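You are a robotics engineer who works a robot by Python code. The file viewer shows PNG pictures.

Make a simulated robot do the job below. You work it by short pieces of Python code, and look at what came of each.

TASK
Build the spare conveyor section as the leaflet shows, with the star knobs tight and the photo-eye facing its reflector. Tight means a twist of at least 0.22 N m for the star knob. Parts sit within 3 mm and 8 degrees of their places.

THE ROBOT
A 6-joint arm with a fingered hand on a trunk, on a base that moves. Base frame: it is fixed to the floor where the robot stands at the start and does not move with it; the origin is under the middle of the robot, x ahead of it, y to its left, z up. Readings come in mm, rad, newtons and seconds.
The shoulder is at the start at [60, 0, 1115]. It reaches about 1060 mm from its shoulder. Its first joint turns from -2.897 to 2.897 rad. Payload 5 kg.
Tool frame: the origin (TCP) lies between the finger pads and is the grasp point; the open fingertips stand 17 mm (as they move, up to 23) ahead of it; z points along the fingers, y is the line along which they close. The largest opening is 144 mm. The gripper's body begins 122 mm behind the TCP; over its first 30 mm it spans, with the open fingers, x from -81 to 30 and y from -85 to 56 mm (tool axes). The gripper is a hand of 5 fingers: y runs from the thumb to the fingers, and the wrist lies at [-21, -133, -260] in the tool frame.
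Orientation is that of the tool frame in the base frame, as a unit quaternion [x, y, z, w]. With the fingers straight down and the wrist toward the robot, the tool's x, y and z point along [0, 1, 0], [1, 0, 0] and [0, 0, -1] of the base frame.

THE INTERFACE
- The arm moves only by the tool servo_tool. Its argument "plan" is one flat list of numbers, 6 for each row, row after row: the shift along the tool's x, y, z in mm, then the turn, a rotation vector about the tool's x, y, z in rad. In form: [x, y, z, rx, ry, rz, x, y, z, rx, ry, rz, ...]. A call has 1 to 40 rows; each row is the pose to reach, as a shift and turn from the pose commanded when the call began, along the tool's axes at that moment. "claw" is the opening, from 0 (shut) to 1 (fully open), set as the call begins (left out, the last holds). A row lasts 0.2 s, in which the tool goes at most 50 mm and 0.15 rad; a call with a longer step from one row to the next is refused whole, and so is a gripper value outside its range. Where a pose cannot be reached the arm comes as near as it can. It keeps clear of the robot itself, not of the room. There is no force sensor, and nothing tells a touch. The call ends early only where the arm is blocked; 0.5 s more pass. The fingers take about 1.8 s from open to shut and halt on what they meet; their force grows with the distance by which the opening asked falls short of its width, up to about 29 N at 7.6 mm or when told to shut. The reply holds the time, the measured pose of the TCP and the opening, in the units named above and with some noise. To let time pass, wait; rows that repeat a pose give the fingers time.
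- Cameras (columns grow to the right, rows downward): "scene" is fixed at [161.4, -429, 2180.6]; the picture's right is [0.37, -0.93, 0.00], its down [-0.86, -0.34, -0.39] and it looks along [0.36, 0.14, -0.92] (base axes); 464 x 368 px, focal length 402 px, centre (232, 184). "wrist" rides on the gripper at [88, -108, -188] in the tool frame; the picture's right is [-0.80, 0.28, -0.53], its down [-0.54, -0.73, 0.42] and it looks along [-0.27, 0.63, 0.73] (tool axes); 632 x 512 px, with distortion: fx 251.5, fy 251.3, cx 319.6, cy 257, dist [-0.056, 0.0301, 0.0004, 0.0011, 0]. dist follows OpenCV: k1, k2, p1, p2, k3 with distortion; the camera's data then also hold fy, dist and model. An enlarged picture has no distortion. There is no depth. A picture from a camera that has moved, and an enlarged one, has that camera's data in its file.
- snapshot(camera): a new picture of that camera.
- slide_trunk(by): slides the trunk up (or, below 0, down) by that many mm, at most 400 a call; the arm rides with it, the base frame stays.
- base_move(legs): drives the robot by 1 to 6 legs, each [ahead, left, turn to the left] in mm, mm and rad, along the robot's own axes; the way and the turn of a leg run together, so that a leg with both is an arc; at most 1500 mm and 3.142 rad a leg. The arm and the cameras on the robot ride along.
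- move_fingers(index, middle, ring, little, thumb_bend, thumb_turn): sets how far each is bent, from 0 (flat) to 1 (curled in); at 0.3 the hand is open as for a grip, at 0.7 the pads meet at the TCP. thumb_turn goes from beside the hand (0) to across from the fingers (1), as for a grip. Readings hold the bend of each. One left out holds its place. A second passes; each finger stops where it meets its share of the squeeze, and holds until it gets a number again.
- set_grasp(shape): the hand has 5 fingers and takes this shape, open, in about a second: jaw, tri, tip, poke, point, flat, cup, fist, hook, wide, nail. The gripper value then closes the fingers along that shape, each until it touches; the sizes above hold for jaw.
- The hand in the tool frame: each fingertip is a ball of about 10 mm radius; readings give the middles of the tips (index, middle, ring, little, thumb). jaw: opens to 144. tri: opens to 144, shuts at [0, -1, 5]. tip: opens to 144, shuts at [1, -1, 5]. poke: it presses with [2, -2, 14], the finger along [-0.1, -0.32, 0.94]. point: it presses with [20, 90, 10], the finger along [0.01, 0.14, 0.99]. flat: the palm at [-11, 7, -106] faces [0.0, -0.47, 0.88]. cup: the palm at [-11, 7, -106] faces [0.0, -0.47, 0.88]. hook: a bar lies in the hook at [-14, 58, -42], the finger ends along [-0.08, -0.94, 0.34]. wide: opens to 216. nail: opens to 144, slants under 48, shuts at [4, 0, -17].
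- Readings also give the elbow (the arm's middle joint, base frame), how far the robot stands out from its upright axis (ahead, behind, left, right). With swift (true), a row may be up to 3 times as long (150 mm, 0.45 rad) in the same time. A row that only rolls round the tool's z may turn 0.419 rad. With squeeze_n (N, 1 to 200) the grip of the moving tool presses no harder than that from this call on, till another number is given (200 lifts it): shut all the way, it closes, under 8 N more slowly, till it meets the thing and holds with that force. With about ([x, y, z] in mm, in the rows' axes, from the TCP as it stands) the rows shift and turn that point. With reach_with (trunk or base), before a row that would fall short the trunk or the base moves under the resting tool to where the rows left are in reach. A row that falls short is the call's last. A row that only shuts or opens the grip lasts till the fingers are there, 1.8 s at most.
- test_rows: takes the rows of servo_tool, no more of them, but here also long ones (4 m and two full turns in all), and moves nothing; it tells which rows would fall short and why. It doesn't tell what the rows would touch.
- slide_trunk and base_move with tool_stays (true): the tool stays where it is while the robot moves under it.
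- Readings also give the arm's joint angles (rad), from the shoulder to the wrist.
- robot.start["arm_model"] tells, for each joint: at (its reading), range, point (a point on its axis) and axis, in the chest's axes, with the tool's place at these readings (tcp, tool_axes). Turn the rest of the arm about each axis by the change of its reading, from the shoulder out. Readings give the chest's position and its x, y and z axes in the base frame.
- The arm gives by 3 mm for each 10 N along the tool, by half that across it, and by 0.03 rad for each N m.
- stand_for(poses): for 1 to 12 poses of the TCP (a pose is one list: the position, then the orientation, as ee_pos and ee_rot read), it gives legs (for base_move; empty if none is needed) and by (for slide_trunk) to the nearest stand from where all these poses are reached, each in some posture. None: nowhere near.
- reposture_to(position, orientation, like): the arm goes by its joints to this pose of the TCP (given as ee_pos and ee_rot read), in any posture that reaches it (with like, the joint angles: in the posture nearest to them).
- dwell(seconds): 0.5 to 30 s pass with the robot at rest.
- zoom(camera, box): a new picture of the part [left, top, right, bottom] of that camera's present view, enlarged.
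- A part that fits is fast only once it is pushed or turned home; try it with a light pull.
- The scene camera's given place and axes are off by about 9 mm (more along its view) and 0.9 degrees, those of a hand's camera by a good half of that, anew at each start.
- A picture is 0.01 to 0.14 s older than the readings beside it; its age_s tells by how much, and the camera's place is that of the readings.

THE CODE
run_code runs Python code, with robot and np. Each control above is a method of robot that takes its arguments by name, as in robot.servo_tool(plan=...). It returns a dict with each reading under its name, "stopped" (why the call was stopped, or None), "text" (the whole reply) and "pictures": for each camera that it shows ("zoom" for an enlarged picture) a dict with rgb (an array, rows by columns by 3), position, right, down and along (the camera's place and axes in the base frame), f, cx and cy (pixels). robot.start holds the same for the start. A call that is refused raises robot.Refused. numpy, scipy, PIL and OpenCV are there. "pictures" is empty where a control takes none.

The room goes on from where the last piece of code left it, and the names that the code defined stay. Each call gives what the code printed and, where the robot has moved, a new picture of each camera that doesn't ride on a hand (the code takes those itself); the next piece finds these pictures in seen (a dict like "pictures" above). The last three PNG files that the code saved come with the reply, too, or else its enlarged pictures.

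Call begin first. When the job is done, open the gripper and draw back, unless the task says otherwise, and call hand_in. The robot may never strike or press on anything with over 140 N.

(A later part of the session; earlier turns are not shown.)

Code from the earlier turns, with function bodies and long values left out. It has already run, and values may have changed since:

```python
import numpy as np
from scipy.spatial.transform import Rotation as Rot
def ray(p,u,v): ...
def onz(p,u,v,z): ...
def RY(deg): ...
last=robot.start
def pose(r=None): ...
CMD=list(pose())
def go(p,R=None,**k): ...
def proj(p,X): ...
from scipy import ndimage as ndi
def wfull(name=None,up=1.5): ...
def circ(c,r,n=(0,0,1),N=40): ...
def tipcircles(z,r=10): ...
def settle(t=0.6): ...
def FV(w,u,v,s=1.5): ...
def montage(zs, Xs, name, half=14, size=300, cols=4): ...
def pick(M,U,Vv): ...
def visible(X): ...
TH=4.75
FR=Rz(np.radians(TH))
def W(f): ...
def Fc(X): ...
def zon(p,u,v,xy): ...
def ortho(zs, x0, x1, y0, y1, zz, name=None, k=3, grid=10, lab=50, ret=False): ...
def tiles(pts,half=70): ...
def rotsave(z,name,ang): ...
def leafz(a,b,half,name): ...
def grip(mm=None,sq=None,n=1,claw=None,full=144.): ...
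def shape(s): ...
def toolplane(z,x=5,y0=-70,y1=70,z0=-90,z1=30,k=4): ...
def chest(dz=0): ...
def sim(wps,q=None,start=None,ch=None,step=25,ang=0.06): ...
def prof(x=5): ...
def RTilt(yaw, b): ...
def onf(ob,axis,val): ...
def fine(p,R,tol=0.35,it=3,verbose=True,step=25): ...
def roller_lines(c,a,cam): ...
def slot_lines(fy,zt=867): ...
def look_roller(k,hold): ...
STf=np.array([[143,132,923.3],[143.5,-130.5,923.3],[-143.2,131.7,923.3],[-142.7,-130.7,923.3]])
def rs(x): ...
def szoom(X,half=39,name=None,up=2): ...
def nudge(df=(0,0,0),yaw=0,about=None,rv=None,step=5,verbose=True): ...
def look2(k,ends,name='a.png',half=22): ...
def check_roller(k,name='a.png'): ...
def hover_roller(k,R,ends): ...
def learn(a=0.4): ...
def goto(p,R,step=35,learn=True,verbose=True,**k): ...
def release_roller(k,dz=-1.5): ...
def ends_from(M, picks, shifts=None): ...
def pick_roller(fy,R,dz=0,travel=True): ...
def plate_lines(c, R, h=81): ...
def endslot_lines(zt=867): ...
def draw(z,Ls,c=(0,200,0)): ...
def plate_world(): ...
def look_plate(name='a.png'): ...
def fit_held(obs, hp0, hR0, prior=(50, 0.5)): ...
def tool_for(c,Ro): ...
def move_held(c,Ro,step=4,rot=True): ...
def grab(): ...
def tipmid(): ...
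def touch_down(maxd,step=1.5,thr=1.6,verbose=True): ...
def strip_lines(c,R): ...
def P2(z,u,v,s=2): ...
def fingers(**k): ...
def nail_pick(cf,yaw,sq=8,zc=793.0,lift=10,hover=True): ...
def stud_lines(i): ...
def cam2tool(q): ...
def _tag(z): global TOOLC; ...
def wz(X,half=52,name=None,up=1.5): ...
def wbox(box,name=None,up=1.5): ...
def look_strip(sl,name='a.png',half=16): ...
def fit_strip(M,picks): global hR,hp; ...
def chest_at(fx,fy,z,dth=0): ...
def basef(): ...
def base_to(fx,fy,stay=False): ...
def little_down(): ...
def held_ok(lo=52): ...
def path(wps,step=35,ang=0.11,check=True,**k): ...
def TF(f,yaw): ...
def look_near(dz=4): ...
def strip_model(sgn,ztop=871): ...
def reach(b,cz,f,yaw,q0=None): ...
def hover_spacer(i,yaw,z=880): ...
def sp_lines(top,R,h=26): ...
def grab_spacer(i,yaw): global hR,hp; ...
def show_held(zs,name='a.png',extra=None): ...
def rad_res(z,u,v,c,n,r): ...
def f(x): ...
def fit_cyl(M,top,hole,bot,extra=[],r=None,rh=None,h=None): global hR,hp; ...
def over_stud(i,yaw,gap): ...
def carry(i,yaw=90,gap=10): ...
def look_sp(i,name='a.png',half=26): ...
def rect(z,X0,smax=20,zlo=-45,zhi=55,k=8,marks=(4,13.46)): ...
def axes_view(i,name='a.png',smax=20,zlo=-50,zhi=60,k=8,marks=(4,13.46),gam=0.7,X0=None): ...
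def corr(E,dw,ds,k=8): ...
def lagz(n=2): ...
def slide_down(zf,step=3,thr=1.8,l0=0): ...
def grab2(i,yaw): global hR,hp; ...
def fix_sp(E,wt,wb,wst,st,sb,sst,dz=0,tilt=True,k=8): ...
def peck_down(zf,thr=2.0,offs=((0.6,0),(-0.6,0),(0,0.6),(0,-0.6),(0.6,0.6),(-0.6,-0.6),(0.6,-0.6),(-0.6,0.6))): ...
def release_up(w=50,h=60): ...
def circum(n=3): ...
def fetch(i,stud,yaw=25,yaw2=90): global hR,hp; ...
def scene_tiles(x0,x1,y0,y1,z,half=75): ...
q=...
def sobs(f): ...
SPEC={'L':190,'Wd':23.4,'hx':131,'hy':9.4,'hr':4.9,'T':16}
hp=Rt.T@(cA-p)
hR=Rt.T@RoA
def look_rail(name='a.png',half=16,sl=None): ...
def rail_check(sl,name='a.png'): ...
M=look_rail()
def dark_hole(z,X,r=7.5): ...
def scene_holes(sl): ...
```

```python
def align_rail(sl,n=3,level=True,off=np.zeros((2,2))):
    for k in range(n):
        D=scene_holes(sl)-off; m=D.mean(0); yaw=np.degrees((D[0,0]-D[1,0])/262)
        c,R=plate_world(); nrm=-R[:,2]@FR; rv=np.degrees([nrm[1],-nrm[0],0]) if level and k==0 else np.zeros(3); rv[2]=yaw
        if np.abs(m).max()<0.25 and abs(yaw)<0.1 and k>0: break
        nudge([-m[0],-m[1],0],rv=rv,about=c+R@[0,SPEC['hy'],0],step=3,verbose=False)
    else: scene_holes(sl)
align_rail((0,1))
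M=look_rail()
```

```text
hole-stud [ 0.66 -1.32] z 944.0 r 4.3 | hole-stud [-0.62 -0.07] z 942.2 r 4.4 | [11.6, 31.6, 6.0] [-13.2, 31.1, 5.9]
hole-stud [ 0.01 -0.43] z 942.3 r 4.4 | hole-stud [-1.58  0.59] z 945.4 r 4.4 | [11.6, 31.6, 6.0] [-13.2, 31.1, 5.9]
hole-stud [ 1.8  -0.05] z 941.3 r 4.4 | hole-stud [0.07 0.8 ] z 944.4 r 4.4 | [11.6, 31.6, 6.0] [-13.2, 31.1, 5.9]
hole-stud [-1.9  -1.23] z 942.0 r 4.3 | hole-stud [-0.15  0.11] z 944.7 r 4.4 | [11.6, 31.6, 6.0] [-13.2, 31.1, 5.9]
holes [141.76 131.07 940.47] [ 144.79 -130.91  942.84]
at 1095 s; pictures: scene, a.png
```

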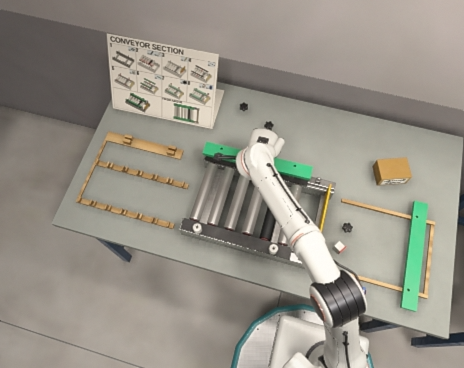

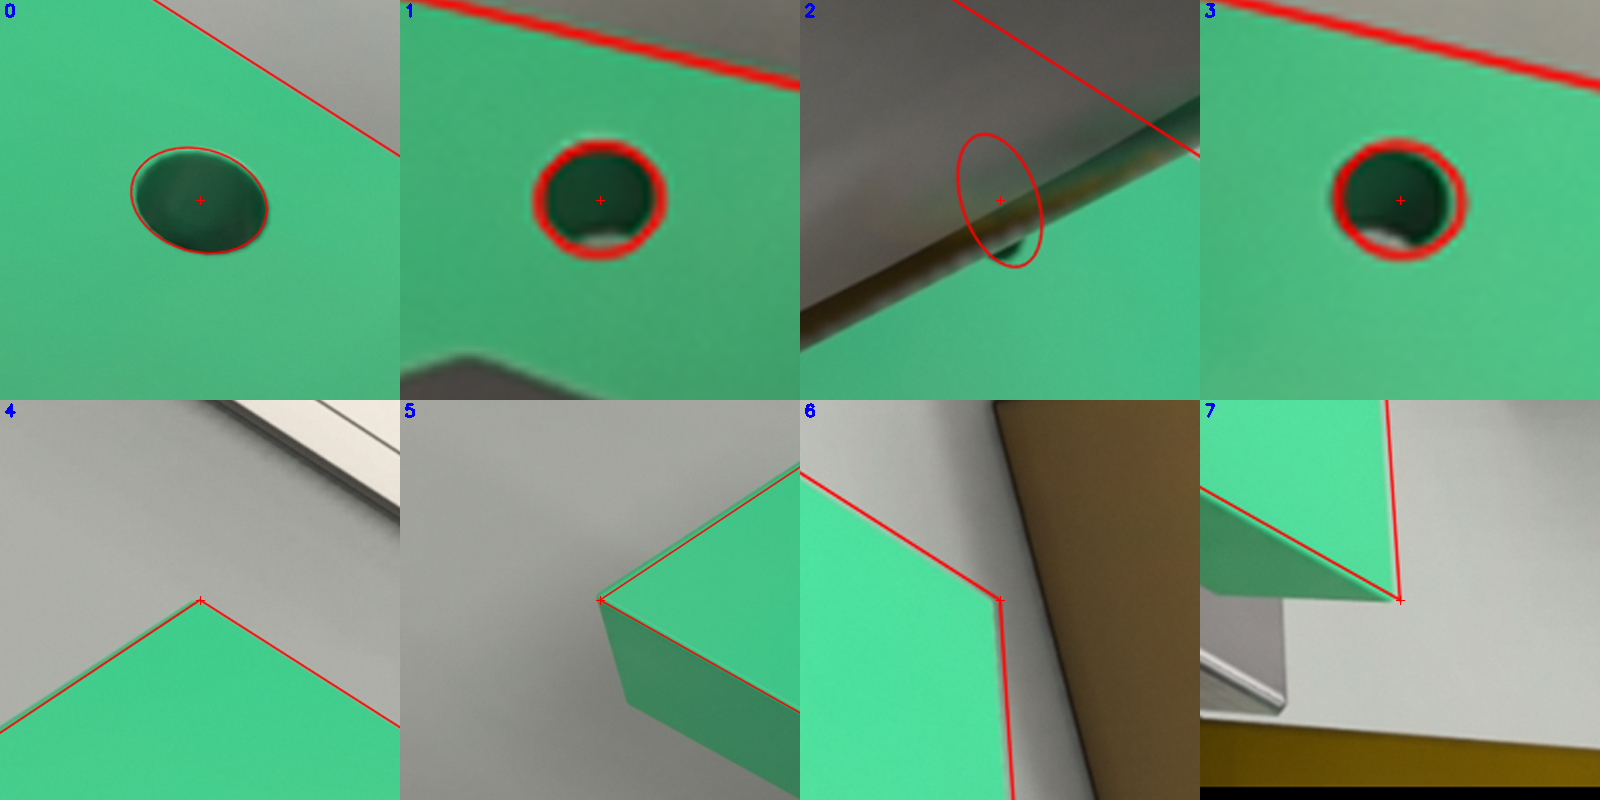

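```python
def align_rail(sl,n=5,g=0.55,tol=0.5,level=0.0):
    for k in range(n):
        D=scene_holes(sl); m=D.mean(0); dy=D[0,0]-D[1,0]; yaw=np.degrees(dy/262)
        if np.abs(m).max()<tol*0.8 and abs(dy)<2*tol: return True
        c,R=plate_world(); nrm=-R[:,2]@FR; rv=level*np.degrees([nrm[1],-nrm[0],0]) if k==0 else np.zeros(3); rv[2]=g*yaw if abs(dy)>1.2*tol else 0
        nudge([-g*m[0],-g*m[1],0],rv=rv,about=c+R@[0,SPEC['hy'],0],step=3,verbose=False)
    scene_holes(sl); return False
print(align_rail((0,1),level=0.4))
z=wfull('a.png')
```

```text
hole-stud [-1.9  -1.23] z 942.0 r 4.3 | hole-stud [-0.14  0.13] z 944.7 r 4.4 | [11.6, 31.6, 6.0] [-13.2, 31.1, 5.9]
hole-stud [-0.99 -0.94] z 942.9 r 4.4 | hole-stud [-0.58  0.29] z 943.0 r 4.5 | [11.8, 30.2, 5.5] [-12.5, 30.5, 6.1]
hole-stud [-0.33 -0.86] z 942.9 r 4.3 | hole-stud [-1.23  0.42] z 943.1 r 4.5 | [11.8, 30.2, 5.5] [-12.5, 30.5, 6.1]
hole-stud [-0.31 -0.84] z 942.9 r 4.3 | hole-stud [-1.25  0.37] z 943.0 r 4.5 | [11.8, 30.2, 5.5] [-12.5, 30.5, 6.1]
hole-stud [ 1.51 -0.53] z 941.8 r 4.4 | hole-stud [0.38 0.54] z 942.0 r 4.5 | [11.8, 30.2, 5.5] [-12.5, 30.5, 6.1]
hole-stud [-0.8   0.35] z 941.6 r 4.4 | hole-stud [2.78 1.4 ] z 941.8 r 4.5 | [11.8, 30.2, 5.5] [-12.5, 30.5, 6.1]
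False
at 1100 s; pictures: scene, a.png
```

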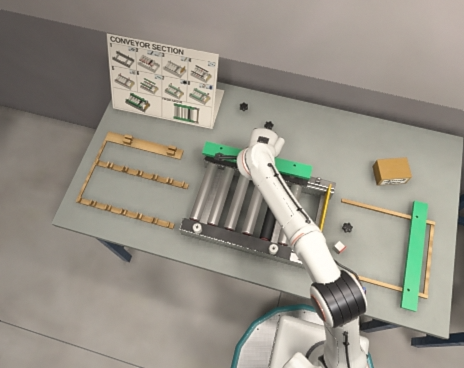

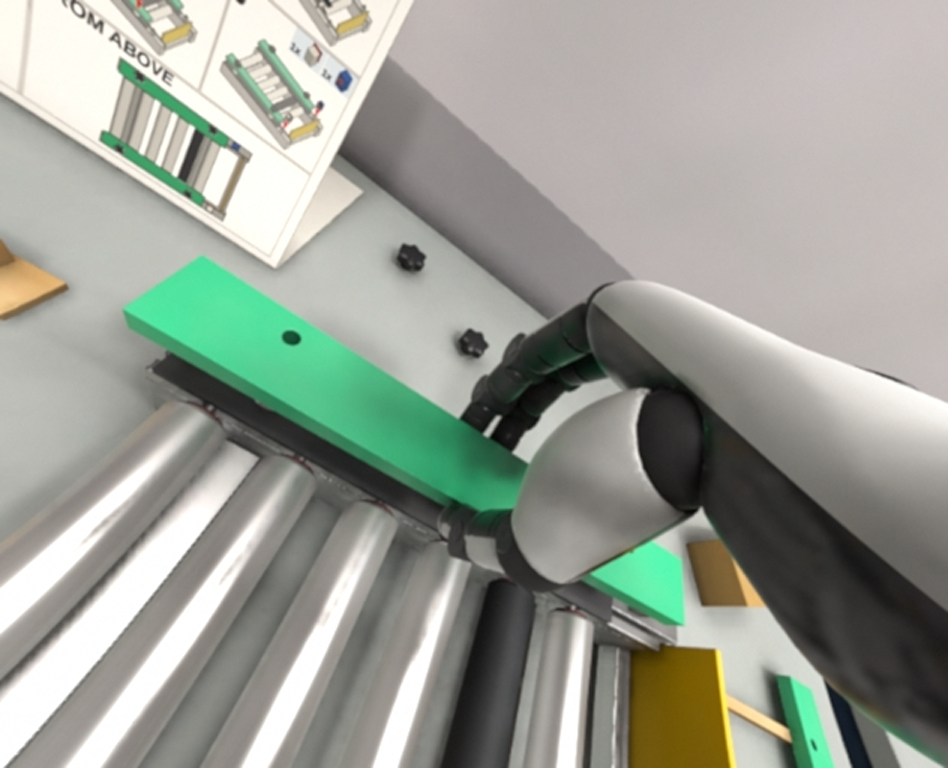

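```python
def bob(df=(0,0,0),rv=(0,0,0),about=None,up=10,step=2.5):
    dR=Rot.from_rotvec(np.radians(FR@np.array(rv,float))).as_matrix(); a=CMD[0] if about is None else about
    p=a+dR@(CMD[0]-a)+FR@np.array(df,float); R=dR@CMD[1]
    path([(p+[0,0,up],R,5),(p,R,step)],verbose=False); settle(0.5)
def align_rail(sl,n=5,g=0.8,tol=0.55):
    bob()
    for k in range(n):
        D=scene_holes(sl); m=D.mean(0); dy=D[0,0]-D[1,0]; yaw=np.degrees(dy/262)
        if abs(m[1])<tol*0.8 and np.abs(D[:,0]).max()<tol: return True
        c,R=plate_world()
        bob([-g*m[0],-g*m[1],0],rv=[0,0,g*yaw],about=c+R@[0,SPEC['hy'],0])
    scene_holes(sl); return False
print(align_rail((0,1)))
z=wfull('a.png')
```

```text
hole-stud [-3.38 -0.19] z 943.8 r 4.4 | hole-stud [1.5  1.18] z 944.0 r 4.5 | [11.8, 30.2, 5.5] [-12.5, 30.5, 6.1]
hole-stud [ 0.08 -0.81] z 943.2 r 4.4 | hole-stud [-0.08  0.56] z 943.3 r 4.5 | [11.8, 30.2, 5.5] [-12.5, 30.5, 6.1]
True
at 1104 s; pictures: scene, a.png
```

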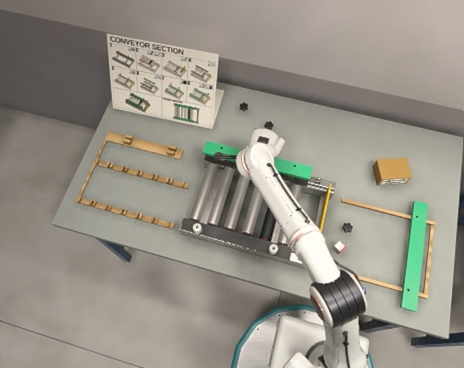

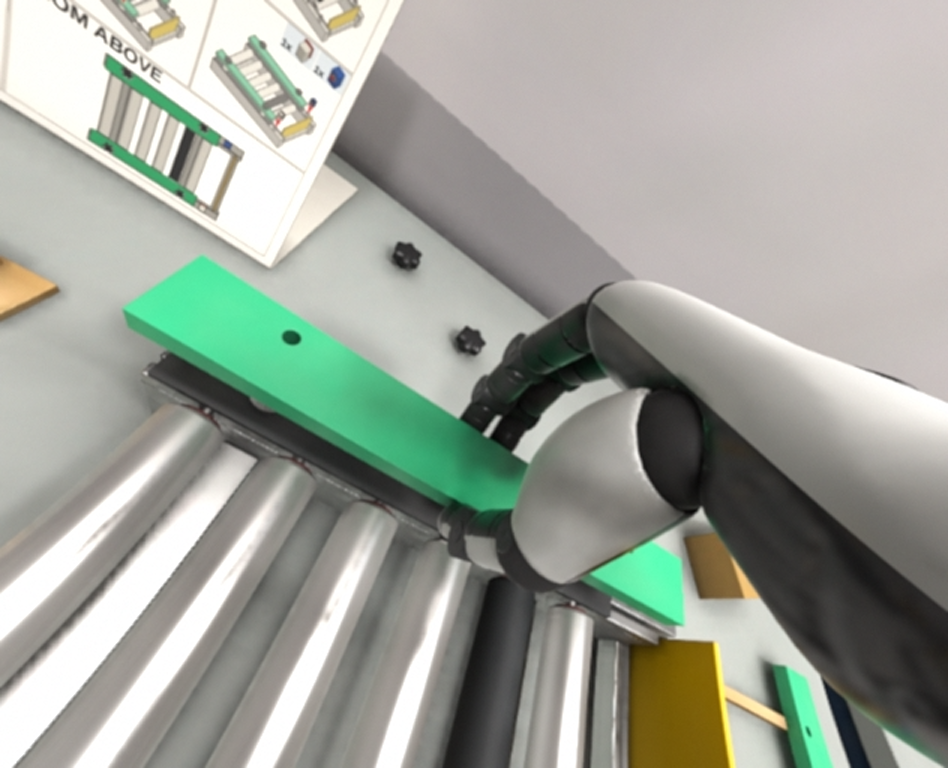

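```python
def rail_state(sl):
    c,R=plate_world();S=SPEC; X=c+R@[S['hx'],S['hy'],0]; z=wz(X,45); p,Rt=z['tool']; X=p+Rt@(hp+hR@[S['hx'],S['hy'],0])
    try:
        u,v,r=dark_hole(z,X,9); s=z['f']/((X-z['position'])@z['along']); print('left hole shift in wrist view',(np.array([u,v])-proj(z,X))/s,end=' ')
    except Exception as e: print(e)
    print('lag',(pose()[0]-CMD[0])@FR); scene_holes(sl)
rail_state((0,1))
nudge([0,0,-5],step=2.5); rail_state((0,1))
nudge([0,0,-4],step=2); rail_state((0,1))
M=look_rail()
```

```text
left hole shift in wrist view [-0.18  0.54] lag [-1.51  0.05  1.4 ]
hole-stud [ 0.08 -0.81] z 943.2 r 4.4 | hole-stud [-0.08  0.56] z 943.3 r 4.5 | [11.8, 30.2, 5.5] [-12.5, 30.5, 6.1]
moved [ 1.    0.02 -2.1 ] [-0.01 -0.16  0.08] at [136.91   0.99 938.8 ] lag [-0.51  0.06  4.3 ] w 42.5
left hole shift in wrist view [-0.38  0.52] lag [-0.51  0.06  4.3 ]
hole-stud [ 1.02 -0.41] z 941.1 r 4.4 | hole-stud [0.61 0.47] z 941.3 r 4.5 | [11.9, 29.6, 5.2] [-11.7, 30.2, 5.1]
moved [-0.56  0.45  0.3 ] [ 0.08 -0.08  0.  ] at [136.35   1.43 939.1 ] lag [-1.07  0.51  8.6 ] w 42.8
left hole shift in wrist view [-0.46  0.65] lag [-1.07  0.51  8.6 ]
hole-stud [ 0.68 -0.59] z 941.6 r 4.4 | hole-stud [0.58 0.48] z 941.4 r 4.5 | [12.5, 29.1, 4.9] [-11.7, 30.2, 5.1]
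holes [145.27 132.33 940.51] [ 145.95 -129.67  939.85]
at 1106 s; pictures: scene, a.png
```

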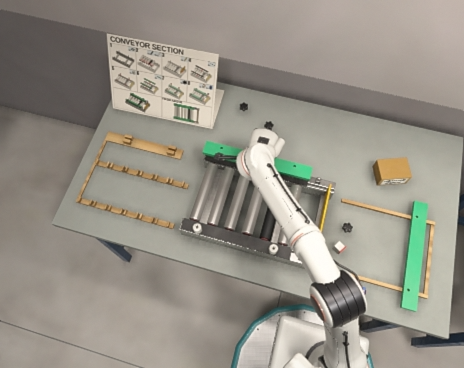

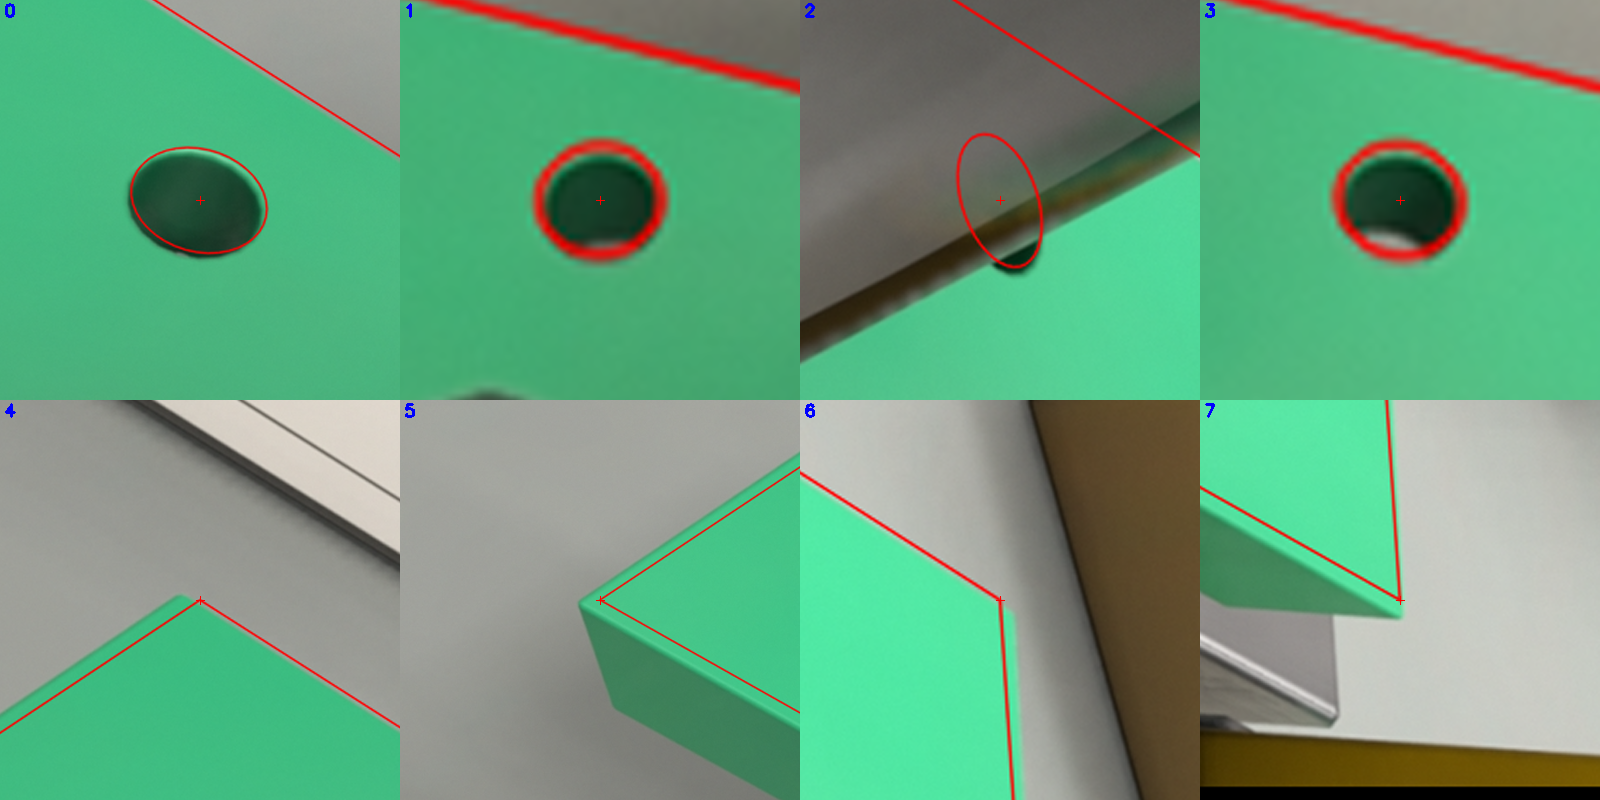

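```python
nudge([0,0,9],step=3)
ZOFF=-2.2
def scene_holes(sl,zabs=None):
    c,R=plate_world();S=SPEC;D=[]
    for j,s in enumerate((1,-1)):
        X=c+R@[s*S['hx'],S['hy'],0]; z=szoom(X); u,v,r=dark_hole(z,X); zz=X[2]+ZOFF if zabs is None else zabs; Y=Fc(onz(z,u,v,zz)); D.append(Y[:2]-STf[sl[j]][:2]+[0.25,0])
        print('hole-stud',D[-1],'z %.1f r %.1f'%(zz,r),end=' | ')
    print(last['fingertips'][0],last['fingertips'][1]); return np.array(D)
bob([-1.3,0,1])
print(align_rail((0,1)))
ok=slide_down(CMD[0][2]-9,step=2.2,thr=2.0,l0=1.0); print(ok); rail_state((0,1))
```

```text
moved [-0.02 -0.2   1.  ] [-0.15  0.33 -0.  ] at [136.33   1.24 940.1 ] lag [-1.09  0.31  0.6 ] w 41.3
hole-stud [-0.09 -0.84] z 941.7 r 4.3 | hole-stud [-0.28 -0.1 ] z 942.2 r 4.5 | [12.1, 30.2, 6.3] [-12.1, 30.2, 6.1]
hole-stud [0.5  0.28] z 941.7 r 4.3 | hole-stud [1.35 1.17] z 942.2 r 4.5 | [13.4, 30.2, 4.9] [-11.8, 29.9, 5.2]
hole-stud [ 0.17 -0.62] z 940.8 r 4.4 | hole-stud [1.25 0.22] z 941.3 r 4.5 | [13.4, 30.2, 4.9] [-11.8, 29.9, 5.2]
hole-stud [-1.02 -0.87] z 942.5 r 4.4 | hole-stud [-1.87  0.21] z 943.0 r 4.5 | [13.4, 30.2, 4.9] [-11.8, 29.9, 5.2]
hole-stud [ 3.18 -0.46] z 941.1 r 4.3 | hole-stud [-0.65  0.4 ] z 941.6 r 4.5 | [13.4, 30.2, 4.9] [-11.8, 29.9, 5.2]
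hole-stud [-0.36  0.25] z 941.5 r 4.3 | hole-stud [0.2  1.13] z 942.8 r 4.5 | [13.4, 30.2, 4.9] [-11.8, 29.9, 5.2]
False
z 938.3 [-0.99 -0.29  1.3 ]; z 936.1 [-0.68 -0.11  1.2 ]; z 933.9 [-1.44  0.35  1.2 ]; z 931.7 [-1.71 -0.43  1.3 ]; z 931.5 [-0.43  0.47  1.5 ]; 
True
left hole shift in wrist view [-0.22  0.19] lag [-0.43  0.47  1.5 ]
hole-stud [-0.99 -0.1 ] z 932.5 r 4.4 | hole-stud [0.08 0.9 ] z 933.8 r 4.5 | [13.4, 30.2, 4.9] [-11.8, 29.9, 5.2]
at 1128 s; pictures: scene, 2014_zoom.png, 2015_zoom.png, 2016_zoom.png
```

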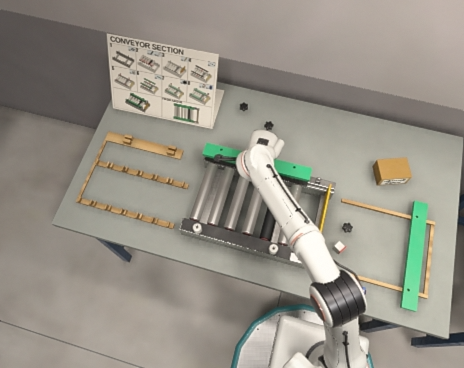

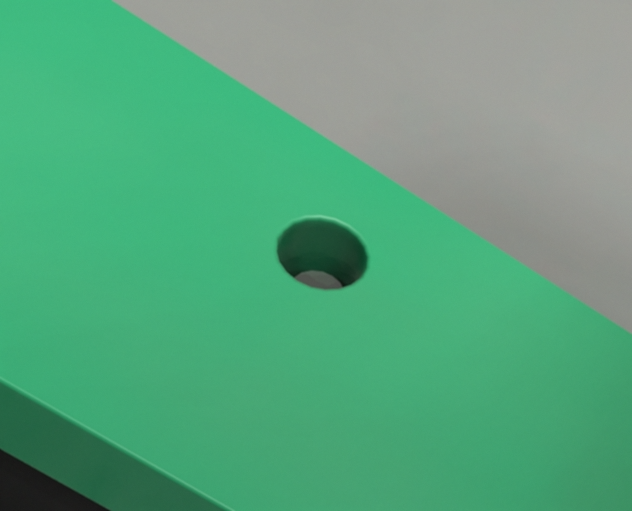

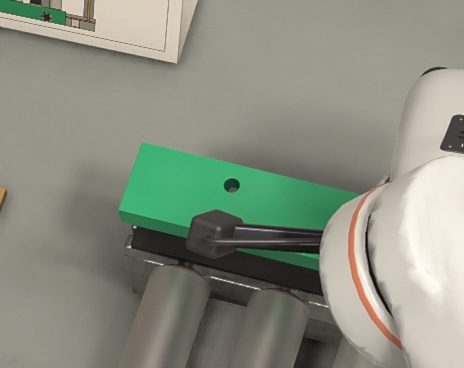

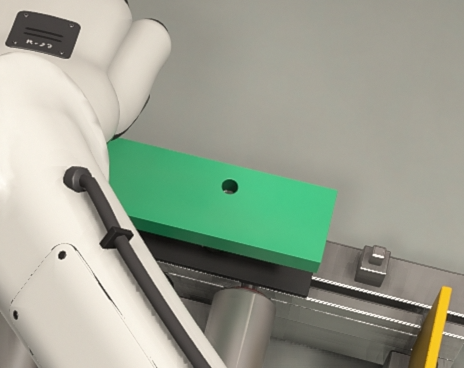

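```python
nudge([0.3,-0.3,0])
ok=slide_down(925.5,step=2,thr=1.8,l0=1.2); print(ok); rail_state((0,1))
M=look_rail()
```

```text
moved [0. 0. 0.] [0. 0. 0.] at [134.65   1.58 933.  ] lag [-0.73  0.77  1.5 ] w 42.0
z 929.5 [-1.43  0.73  1.8 ]; z 927.5 [-0.34  0.54  1.5 ]; contact at cmd z 925.5 lag [-0.42  0.81  3.1 ]
False
left hole shift in wrist view [ 0.2  -0.48] lag [-0.42  0.84  3.1 ]
hole-stud [0.52 0.08] z 928.3 r 4.5 | hole-stud [0.  0.5] z 929.2 r 4.5 | [13.4, 29.8, 5.2] [-11.8, 29.9, 5.2]
holes [142.34 131.26 930.88] [ 144.86 -130.73  932.18]
at 1133 s; pictures: scene, a.png
```

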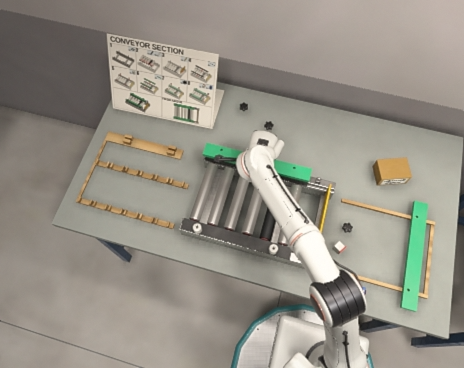

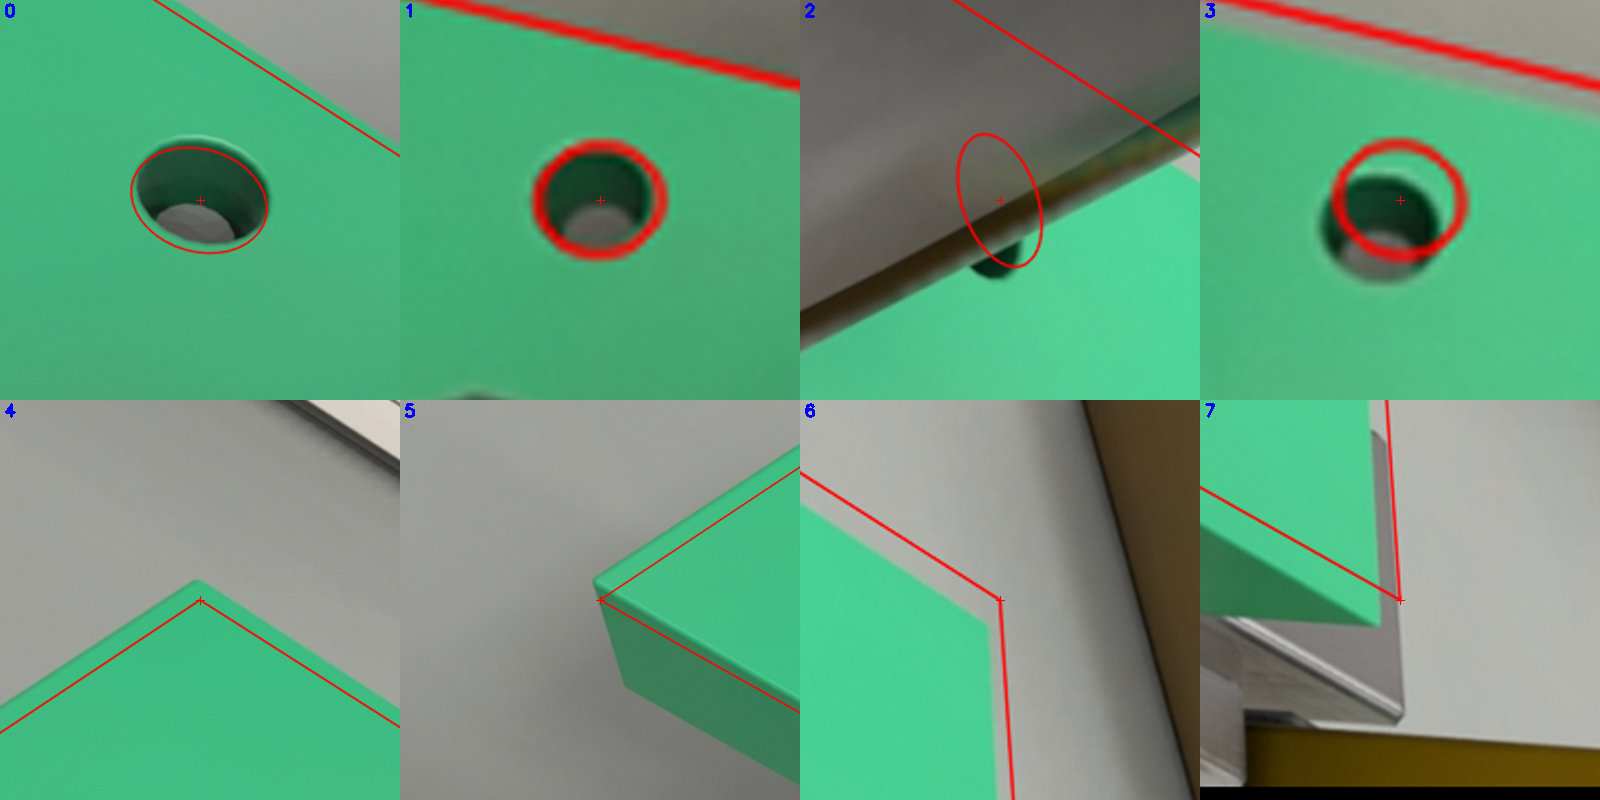

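```python
bob([0,-0.6,4],up=2,step=2)
rail_state((0,1))
ok=slide_down(921,step=2,thr=1.8,l0=1.2); print(ok); rail_state((0,1))
M=look_rail()
```

```text
left hole shift in wrist view [0.43 0.06] lag [-2.    0.57  0.4 ]
hole-stud [-0.69 -1.43] z 929.4 r 4.5 | hole-stud [-0.4  -0.63] z 930.7 r 4.4 | [12.2, 30.9, 6.0] [-12.4, 30.6, 5.3]
z 927.5 [-1.59  0.64  0.8 ]; z 925.5 [-1.51  0.43  0.7 ]; z 923.5 [-1.73  0.15  2.6 ]; z 921.5 [-1.21  0.4   1.4 ]; z 921.0 [-1.21  0.4   1.9 ]; 
True
left hole shift in wrist view [-0.45  1.63] lag [-1.21  0.4   1.9 ]
hole-stud [-1.99 -1.27] z 922.2 r 4.9 | hole-stud [2.79 0.02] z 923.9 r 4.5 | [12.2, 30.9, 6.0] [-12.4, 30.6, 5.3]
holes [140.9  131.06 925.42] [ 143.58 -130.93  926.62]
at 1139 s; pictures: scene, a.png
```

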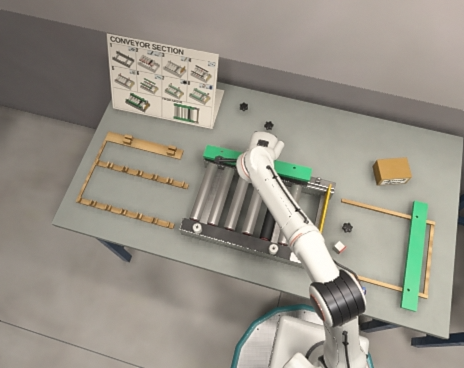

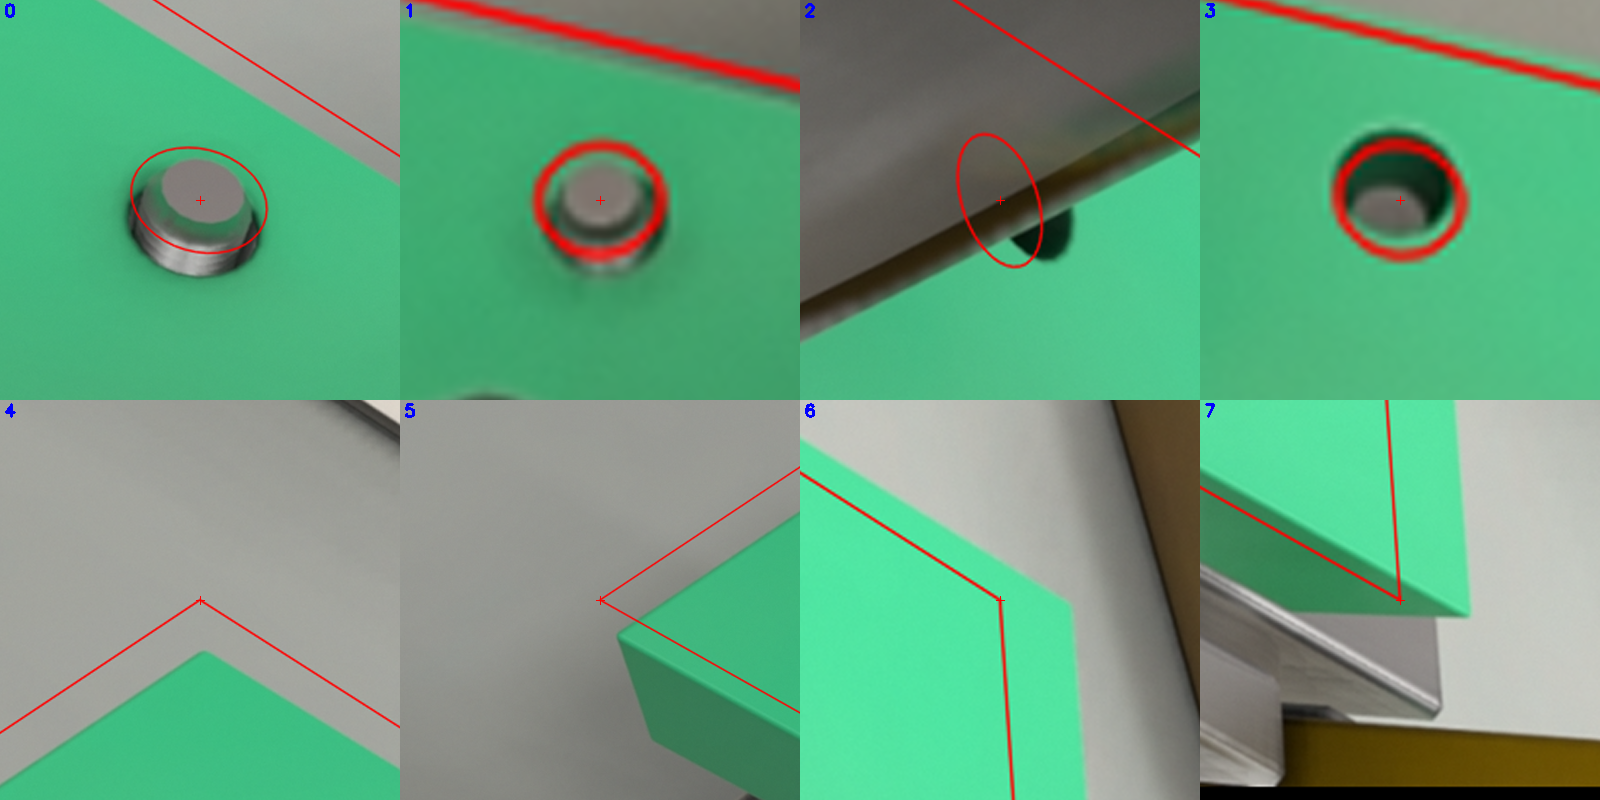

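```python
aL=W([143,132,920])
nudge([0,0,1],rv=[0,0,-0.3],about=aL,step=2); rail_state((0,1))
nudge([0,0,-1.5],step=2); rail_state((0,1))
M=look_rail()
```

```text
moved [-1.97 -0.74 -0.1 ] [ 0.08  0.08 -0.16] at [132.2   -0.13 922.8 ] lag [-2.49 -0.38  0.8 ] w 40.0
left hole shift in wrist view [-0.05  0.45] lag [-2.49 -0.38  0.8 ]
hole-stud [-2.07 -1.42] z 922.3 r 4.9 | hole-stud [ 0.1  -0.18] z 923.6 r 4.5 | [12.2, 30.9, 6.0] [-12.4, 30.6, 5.3]
moved [ 0.61  1.35 -1.6 ] [-0.    0.    0.16] at [132.82   1.23 921.2 ] lag [-1.87  0.98  0.7 ] w 40.0
left hole shift in wrist view [-0.01  0.14] lag [-1.87  0.98  0.7 ]
hole-stud [-1.26 -1.23] z 920.7 r 4.9 | hole-stud [ 0.69 -0.33] z 922.0 r 4.5 | [12.2, 30.9, 6.0] [-12.4, 30.6, 5.3]
holes [140.29 130.08 921.94] [ 142.71 -131.91  923.42]
at 1141 s; pictures: scene, a.png
```

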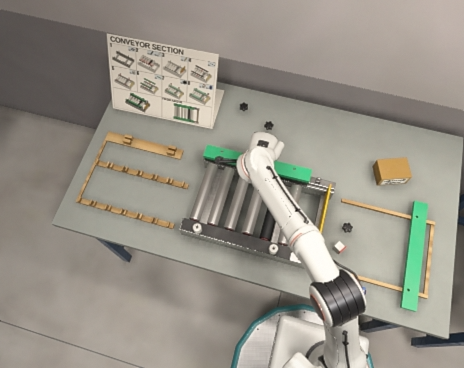

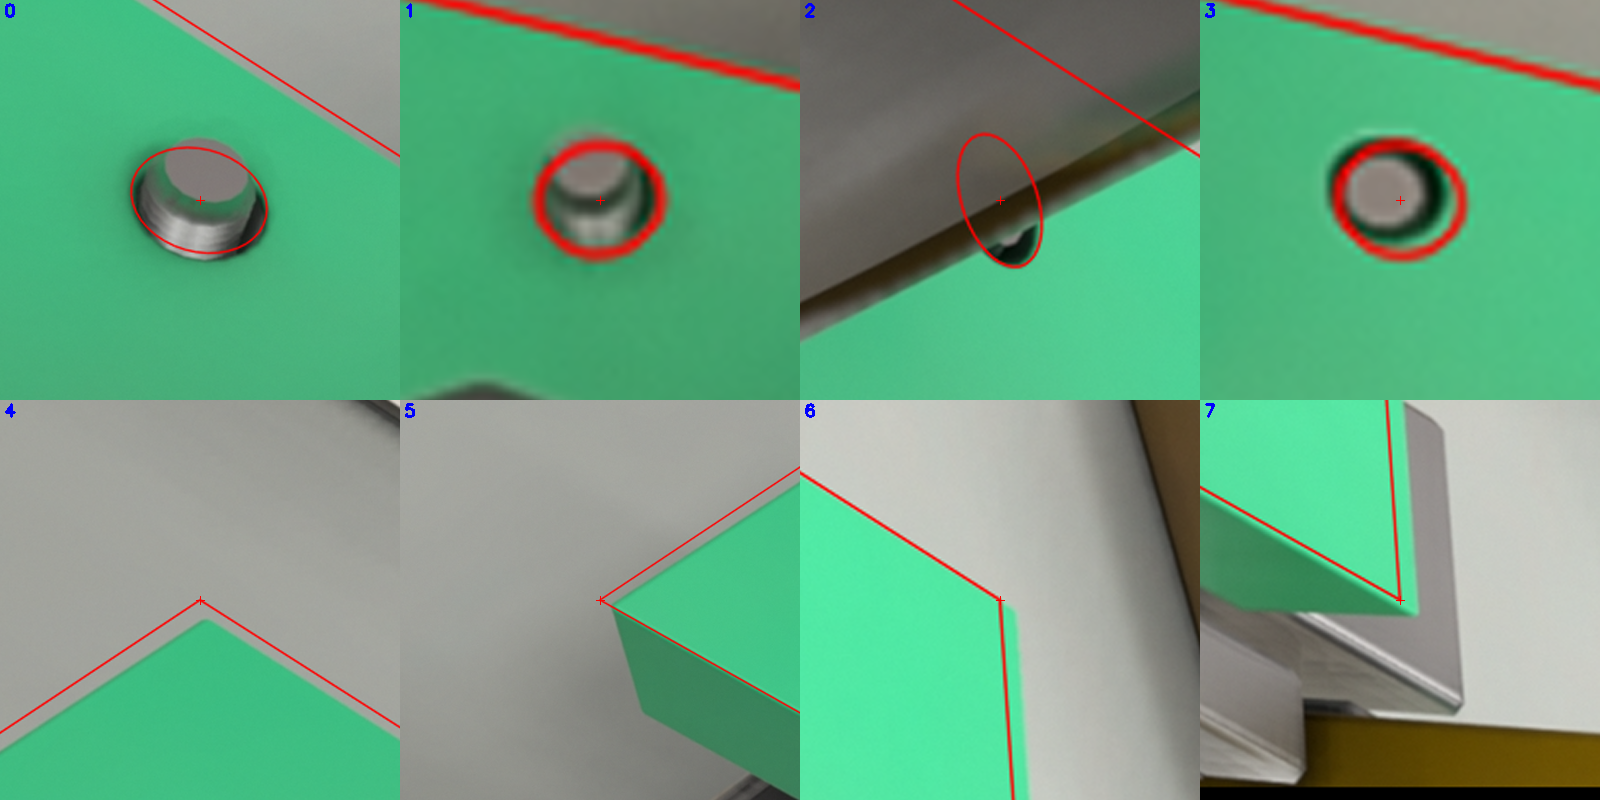

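```python
ok=slide_down(908,step=2,thr=1.8,l0=1.2); print(ok,Fc(plate_world()[0]))
M=look_rail()
```

```text
z 918.5 [-1.4  -0.57  1.2 ]; z 916.5 [-0.34 -1.06  0.5 ]; z 914.5 [-0.31 -0.76  2.3 ]; contact at cmd z 912.5 lag [-0.86  1.06  4.4 ]
False [132.96   0.5  919.24]
holes [141.33 130.87 918.6 ] [ 142.98 -131.13  919.66]
at 1146 s; pictures: scene, a.png
```

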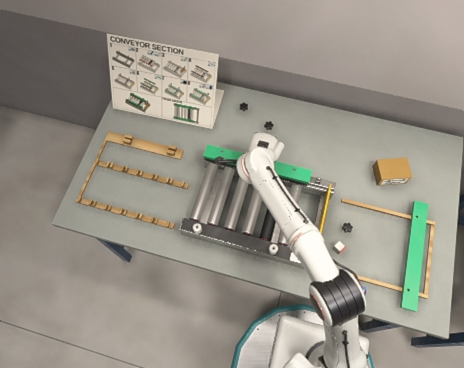

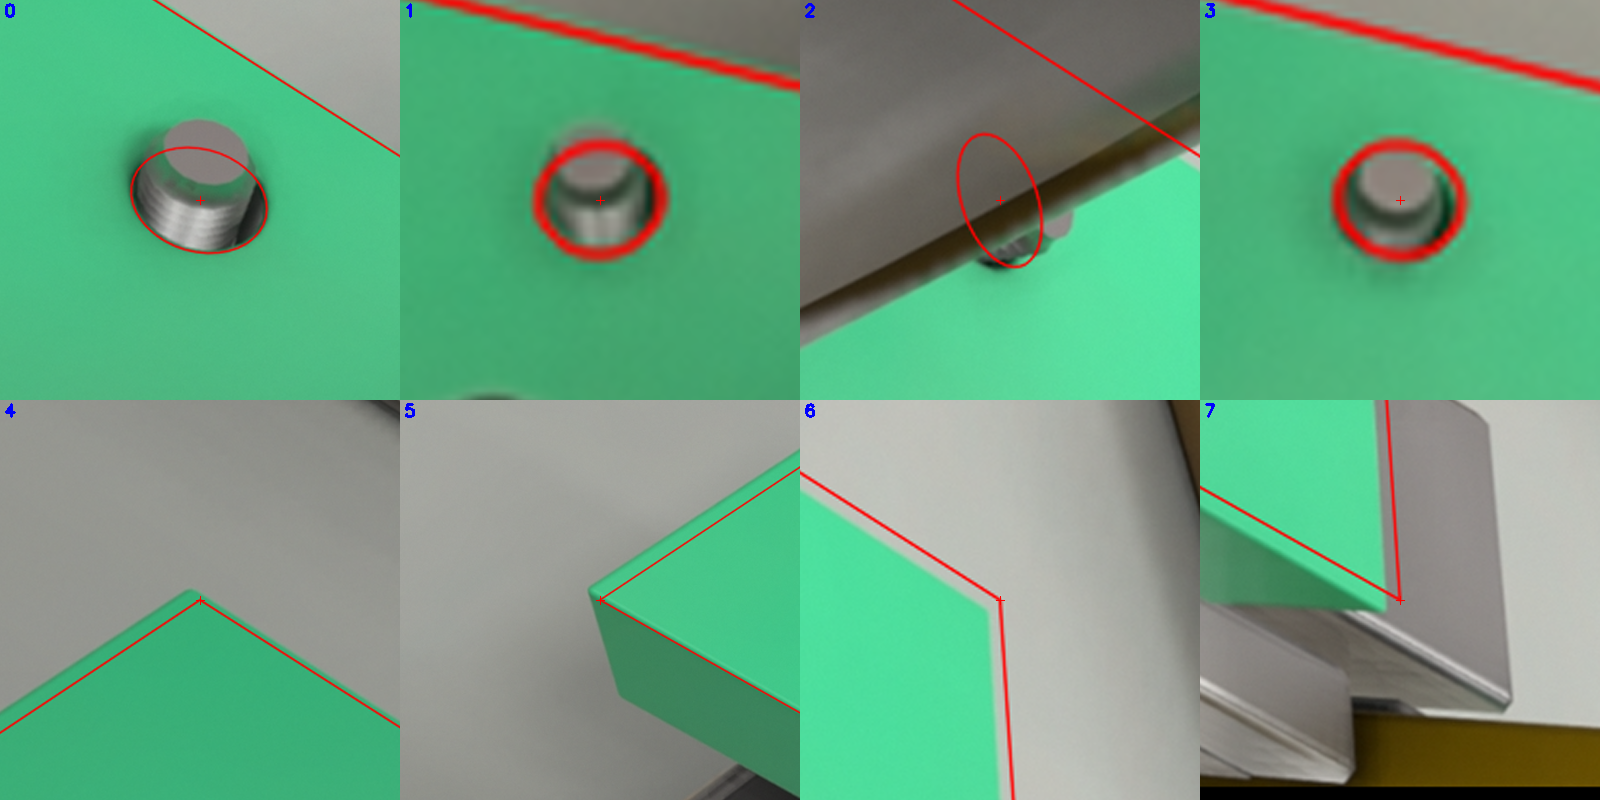

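```python
nudge([0,0,2.5],step=2)
grip(62,sq=12,n=2)
go(CMD[0]+[0,0,60],CMD[1],step=15)
goto(W([40,0,960]),RY(TH))
zs=[wz(W(STf[j]-[0,0,25]),45) for j in (0,1)]
M=montage(zs,[W(STf[j]-[0,0,25]) for j in (0,1)],'a.png',half=45,size=750,cols=2)
```

```text
moved [-0.39  0.13  0.2 ] [-0.16  0.17 -0.  ] at [133.43   1.38 917.1 ] lag [-1.26  1.13  2.1 ] w 41.3
grip w 62.1 tips [[12.8, 40.3, 5.0], [-12.8, 41.2, 6.6], [-35.6, -9.5, -78.5], [-51.8, -10.6, -87.8], [0.0, -42.3, 3.3]] bend [0.53, 0.53, 0.95, 0.96, 0.53, 1.0]
t 1150.5 p [ 754.6 -261.6  977.5] yaw 5.3 err [-1.05  0.62  2.5 ] [-0.11  0.16  0.05] w 62.1 q [-0.69  0.36  1.39 -0.81  1.08  0.63] chest z 956.7 
at [ 36.37  -0.19 960.7 ] err [-3.63 -0.19  0.7 ] rot [-0.25 -0.07  0.19] w 62.1 q [-0.81  0.18  1.67 -0.89  1.07  0.83]
at 1152 s; pictures: scene, a.png
```

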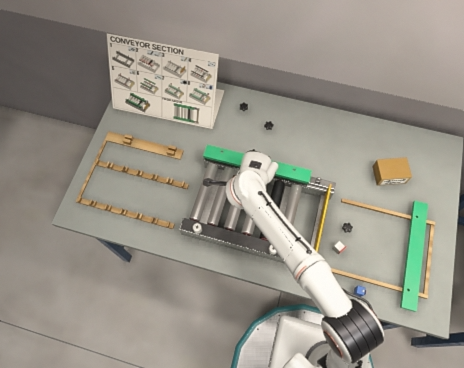

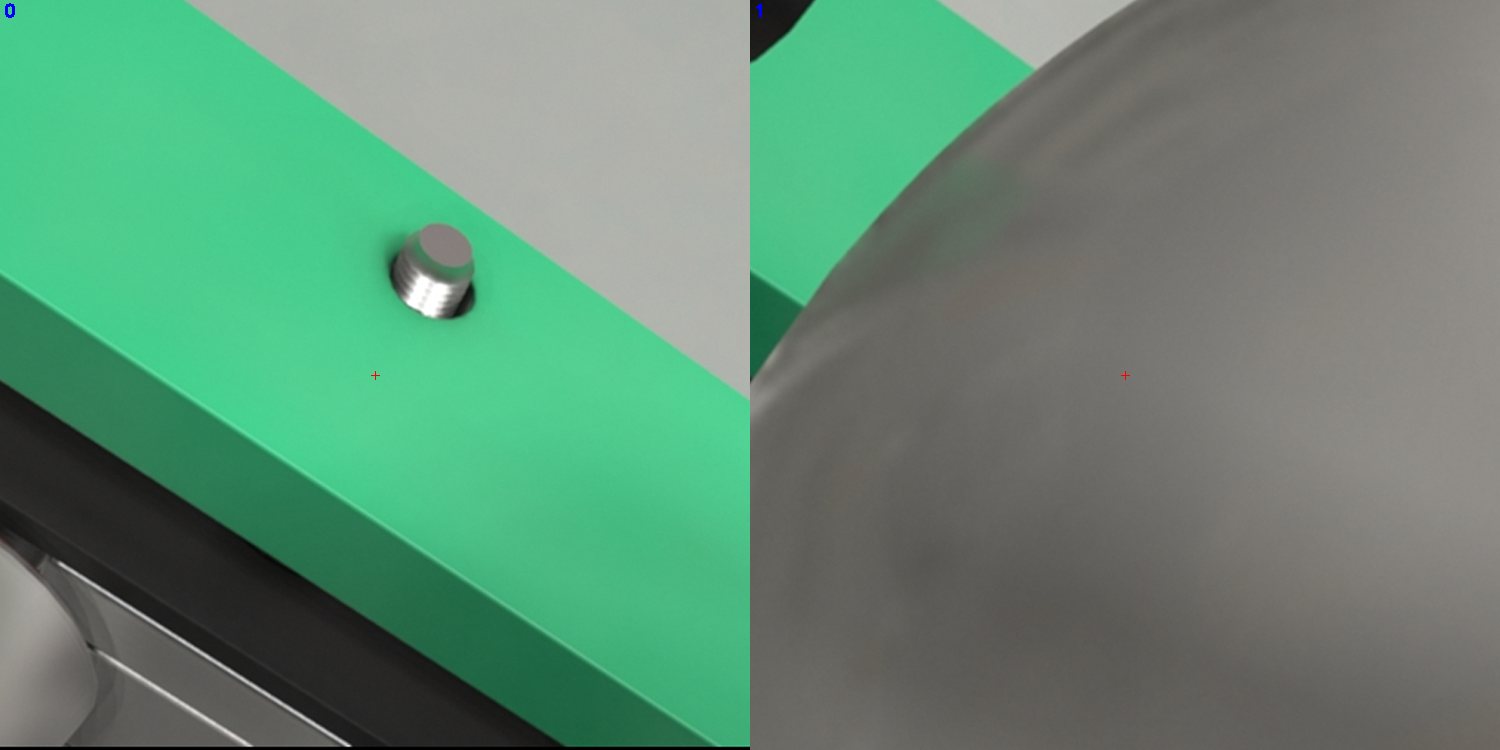

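```python
T0=onz(*pick(M,446,246),923.3); print('stud top',Fc(T0))
def on_vert(ob,X):
    o,d=ray(*ob); t=((X-o)[:2]@d[:2])/(d[:2]@d[:2]); return o+t*d
Hh=on_vert(pick(M,433,286),T0); print('hole',Fc(Hh))
e1=onz(*pick(M,375,519),Hh[2]); print('inner top edge',Fc(e1))
o,d=ray(*pick(M,300,574)); n=FR[:,0]; t=((e1-o)@n)/(d@n); print('inner bottom edge',Fc(o+t*d))
print('outer edge',Fc(onz(*pick(M,500,222),Hh[2])))
print([None if (q:=reach((-496,-401),958,[f[0],f[1],z],y)) is None else q.round(2).tolist() for f,z,y in (((215,-130),960,-150),((215,-130),960,-170),((180,-200),960,-130),((100,-100),960,-170))])
```

```text
stud top [143.61 131.22 923.3 ]
hole [143.72 130.63 916.41]
inner top edge [110.94 119.61 916.41]
inner bottom edge [110.94 124.02 900.31]
outer edge [158.28 129.69 916.41]
[None, None, None, None]
at 1152 s; pictures: none, as the robot has not moved
```

```python
grip(54,sq=12,n=1)
cB=W([-5.8,-595,831]);RoB=RY(TH-90+0.28)
path([(W([36,0,1000]),RY(TH)),(W([0,-400,1000]),RY(TH-50)),(cB+[0,0,160],RoB)],verbose=False)
goto(cB+[0,0,60],RoB)
SPEC['hy']=-9.4; SPEC['hx']=130.7
goto(cB+[0,0,24],RoB,step=12)
z=wfull('b.png')
pts=[cB+RoB@np.array(m,float) for m in ((130.7,-9.4,0),(190,23.4,0),(190,-23.4,0),(0,23.4,0))]
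zs=[draw(wz(X,40),strip_lines(cB,RoB),(255,0,0)) for X in pts]
M=montage(zs,pts,'a.png',half=25,size=400)
```

```text
grip w 53.2 tips [[13.2, 37.2, 6.2], [-12.4, 37.4, 5.1], [-35.6, -9.6, -78.8], [-52.3, -11.9, -88.5], [-0.8, -37.5, 3.6]] bend [0.55, 0.55, 0.95, 0.96, 0.55, 1.0]
at [  -7.33 -592.51  890.3 ] err [-1.53  2.49 -0.7 ] rot [-0.12 -0.22 -0.1 ] w 55.8 q [ 0.17 -0.02  2.09 -1.09  1.28  1.42]
at [  -6.43 -593.79  854.1 ] err [-0.63  1.21 -0.9 ] rot [ 0.46  0.1  -0.1 ] w 55.8 q [ 0.18  0.03  2.13 -1.09  1.2   1.5 ]
at 1161 s; pictures: scene, b.png, a.png
```

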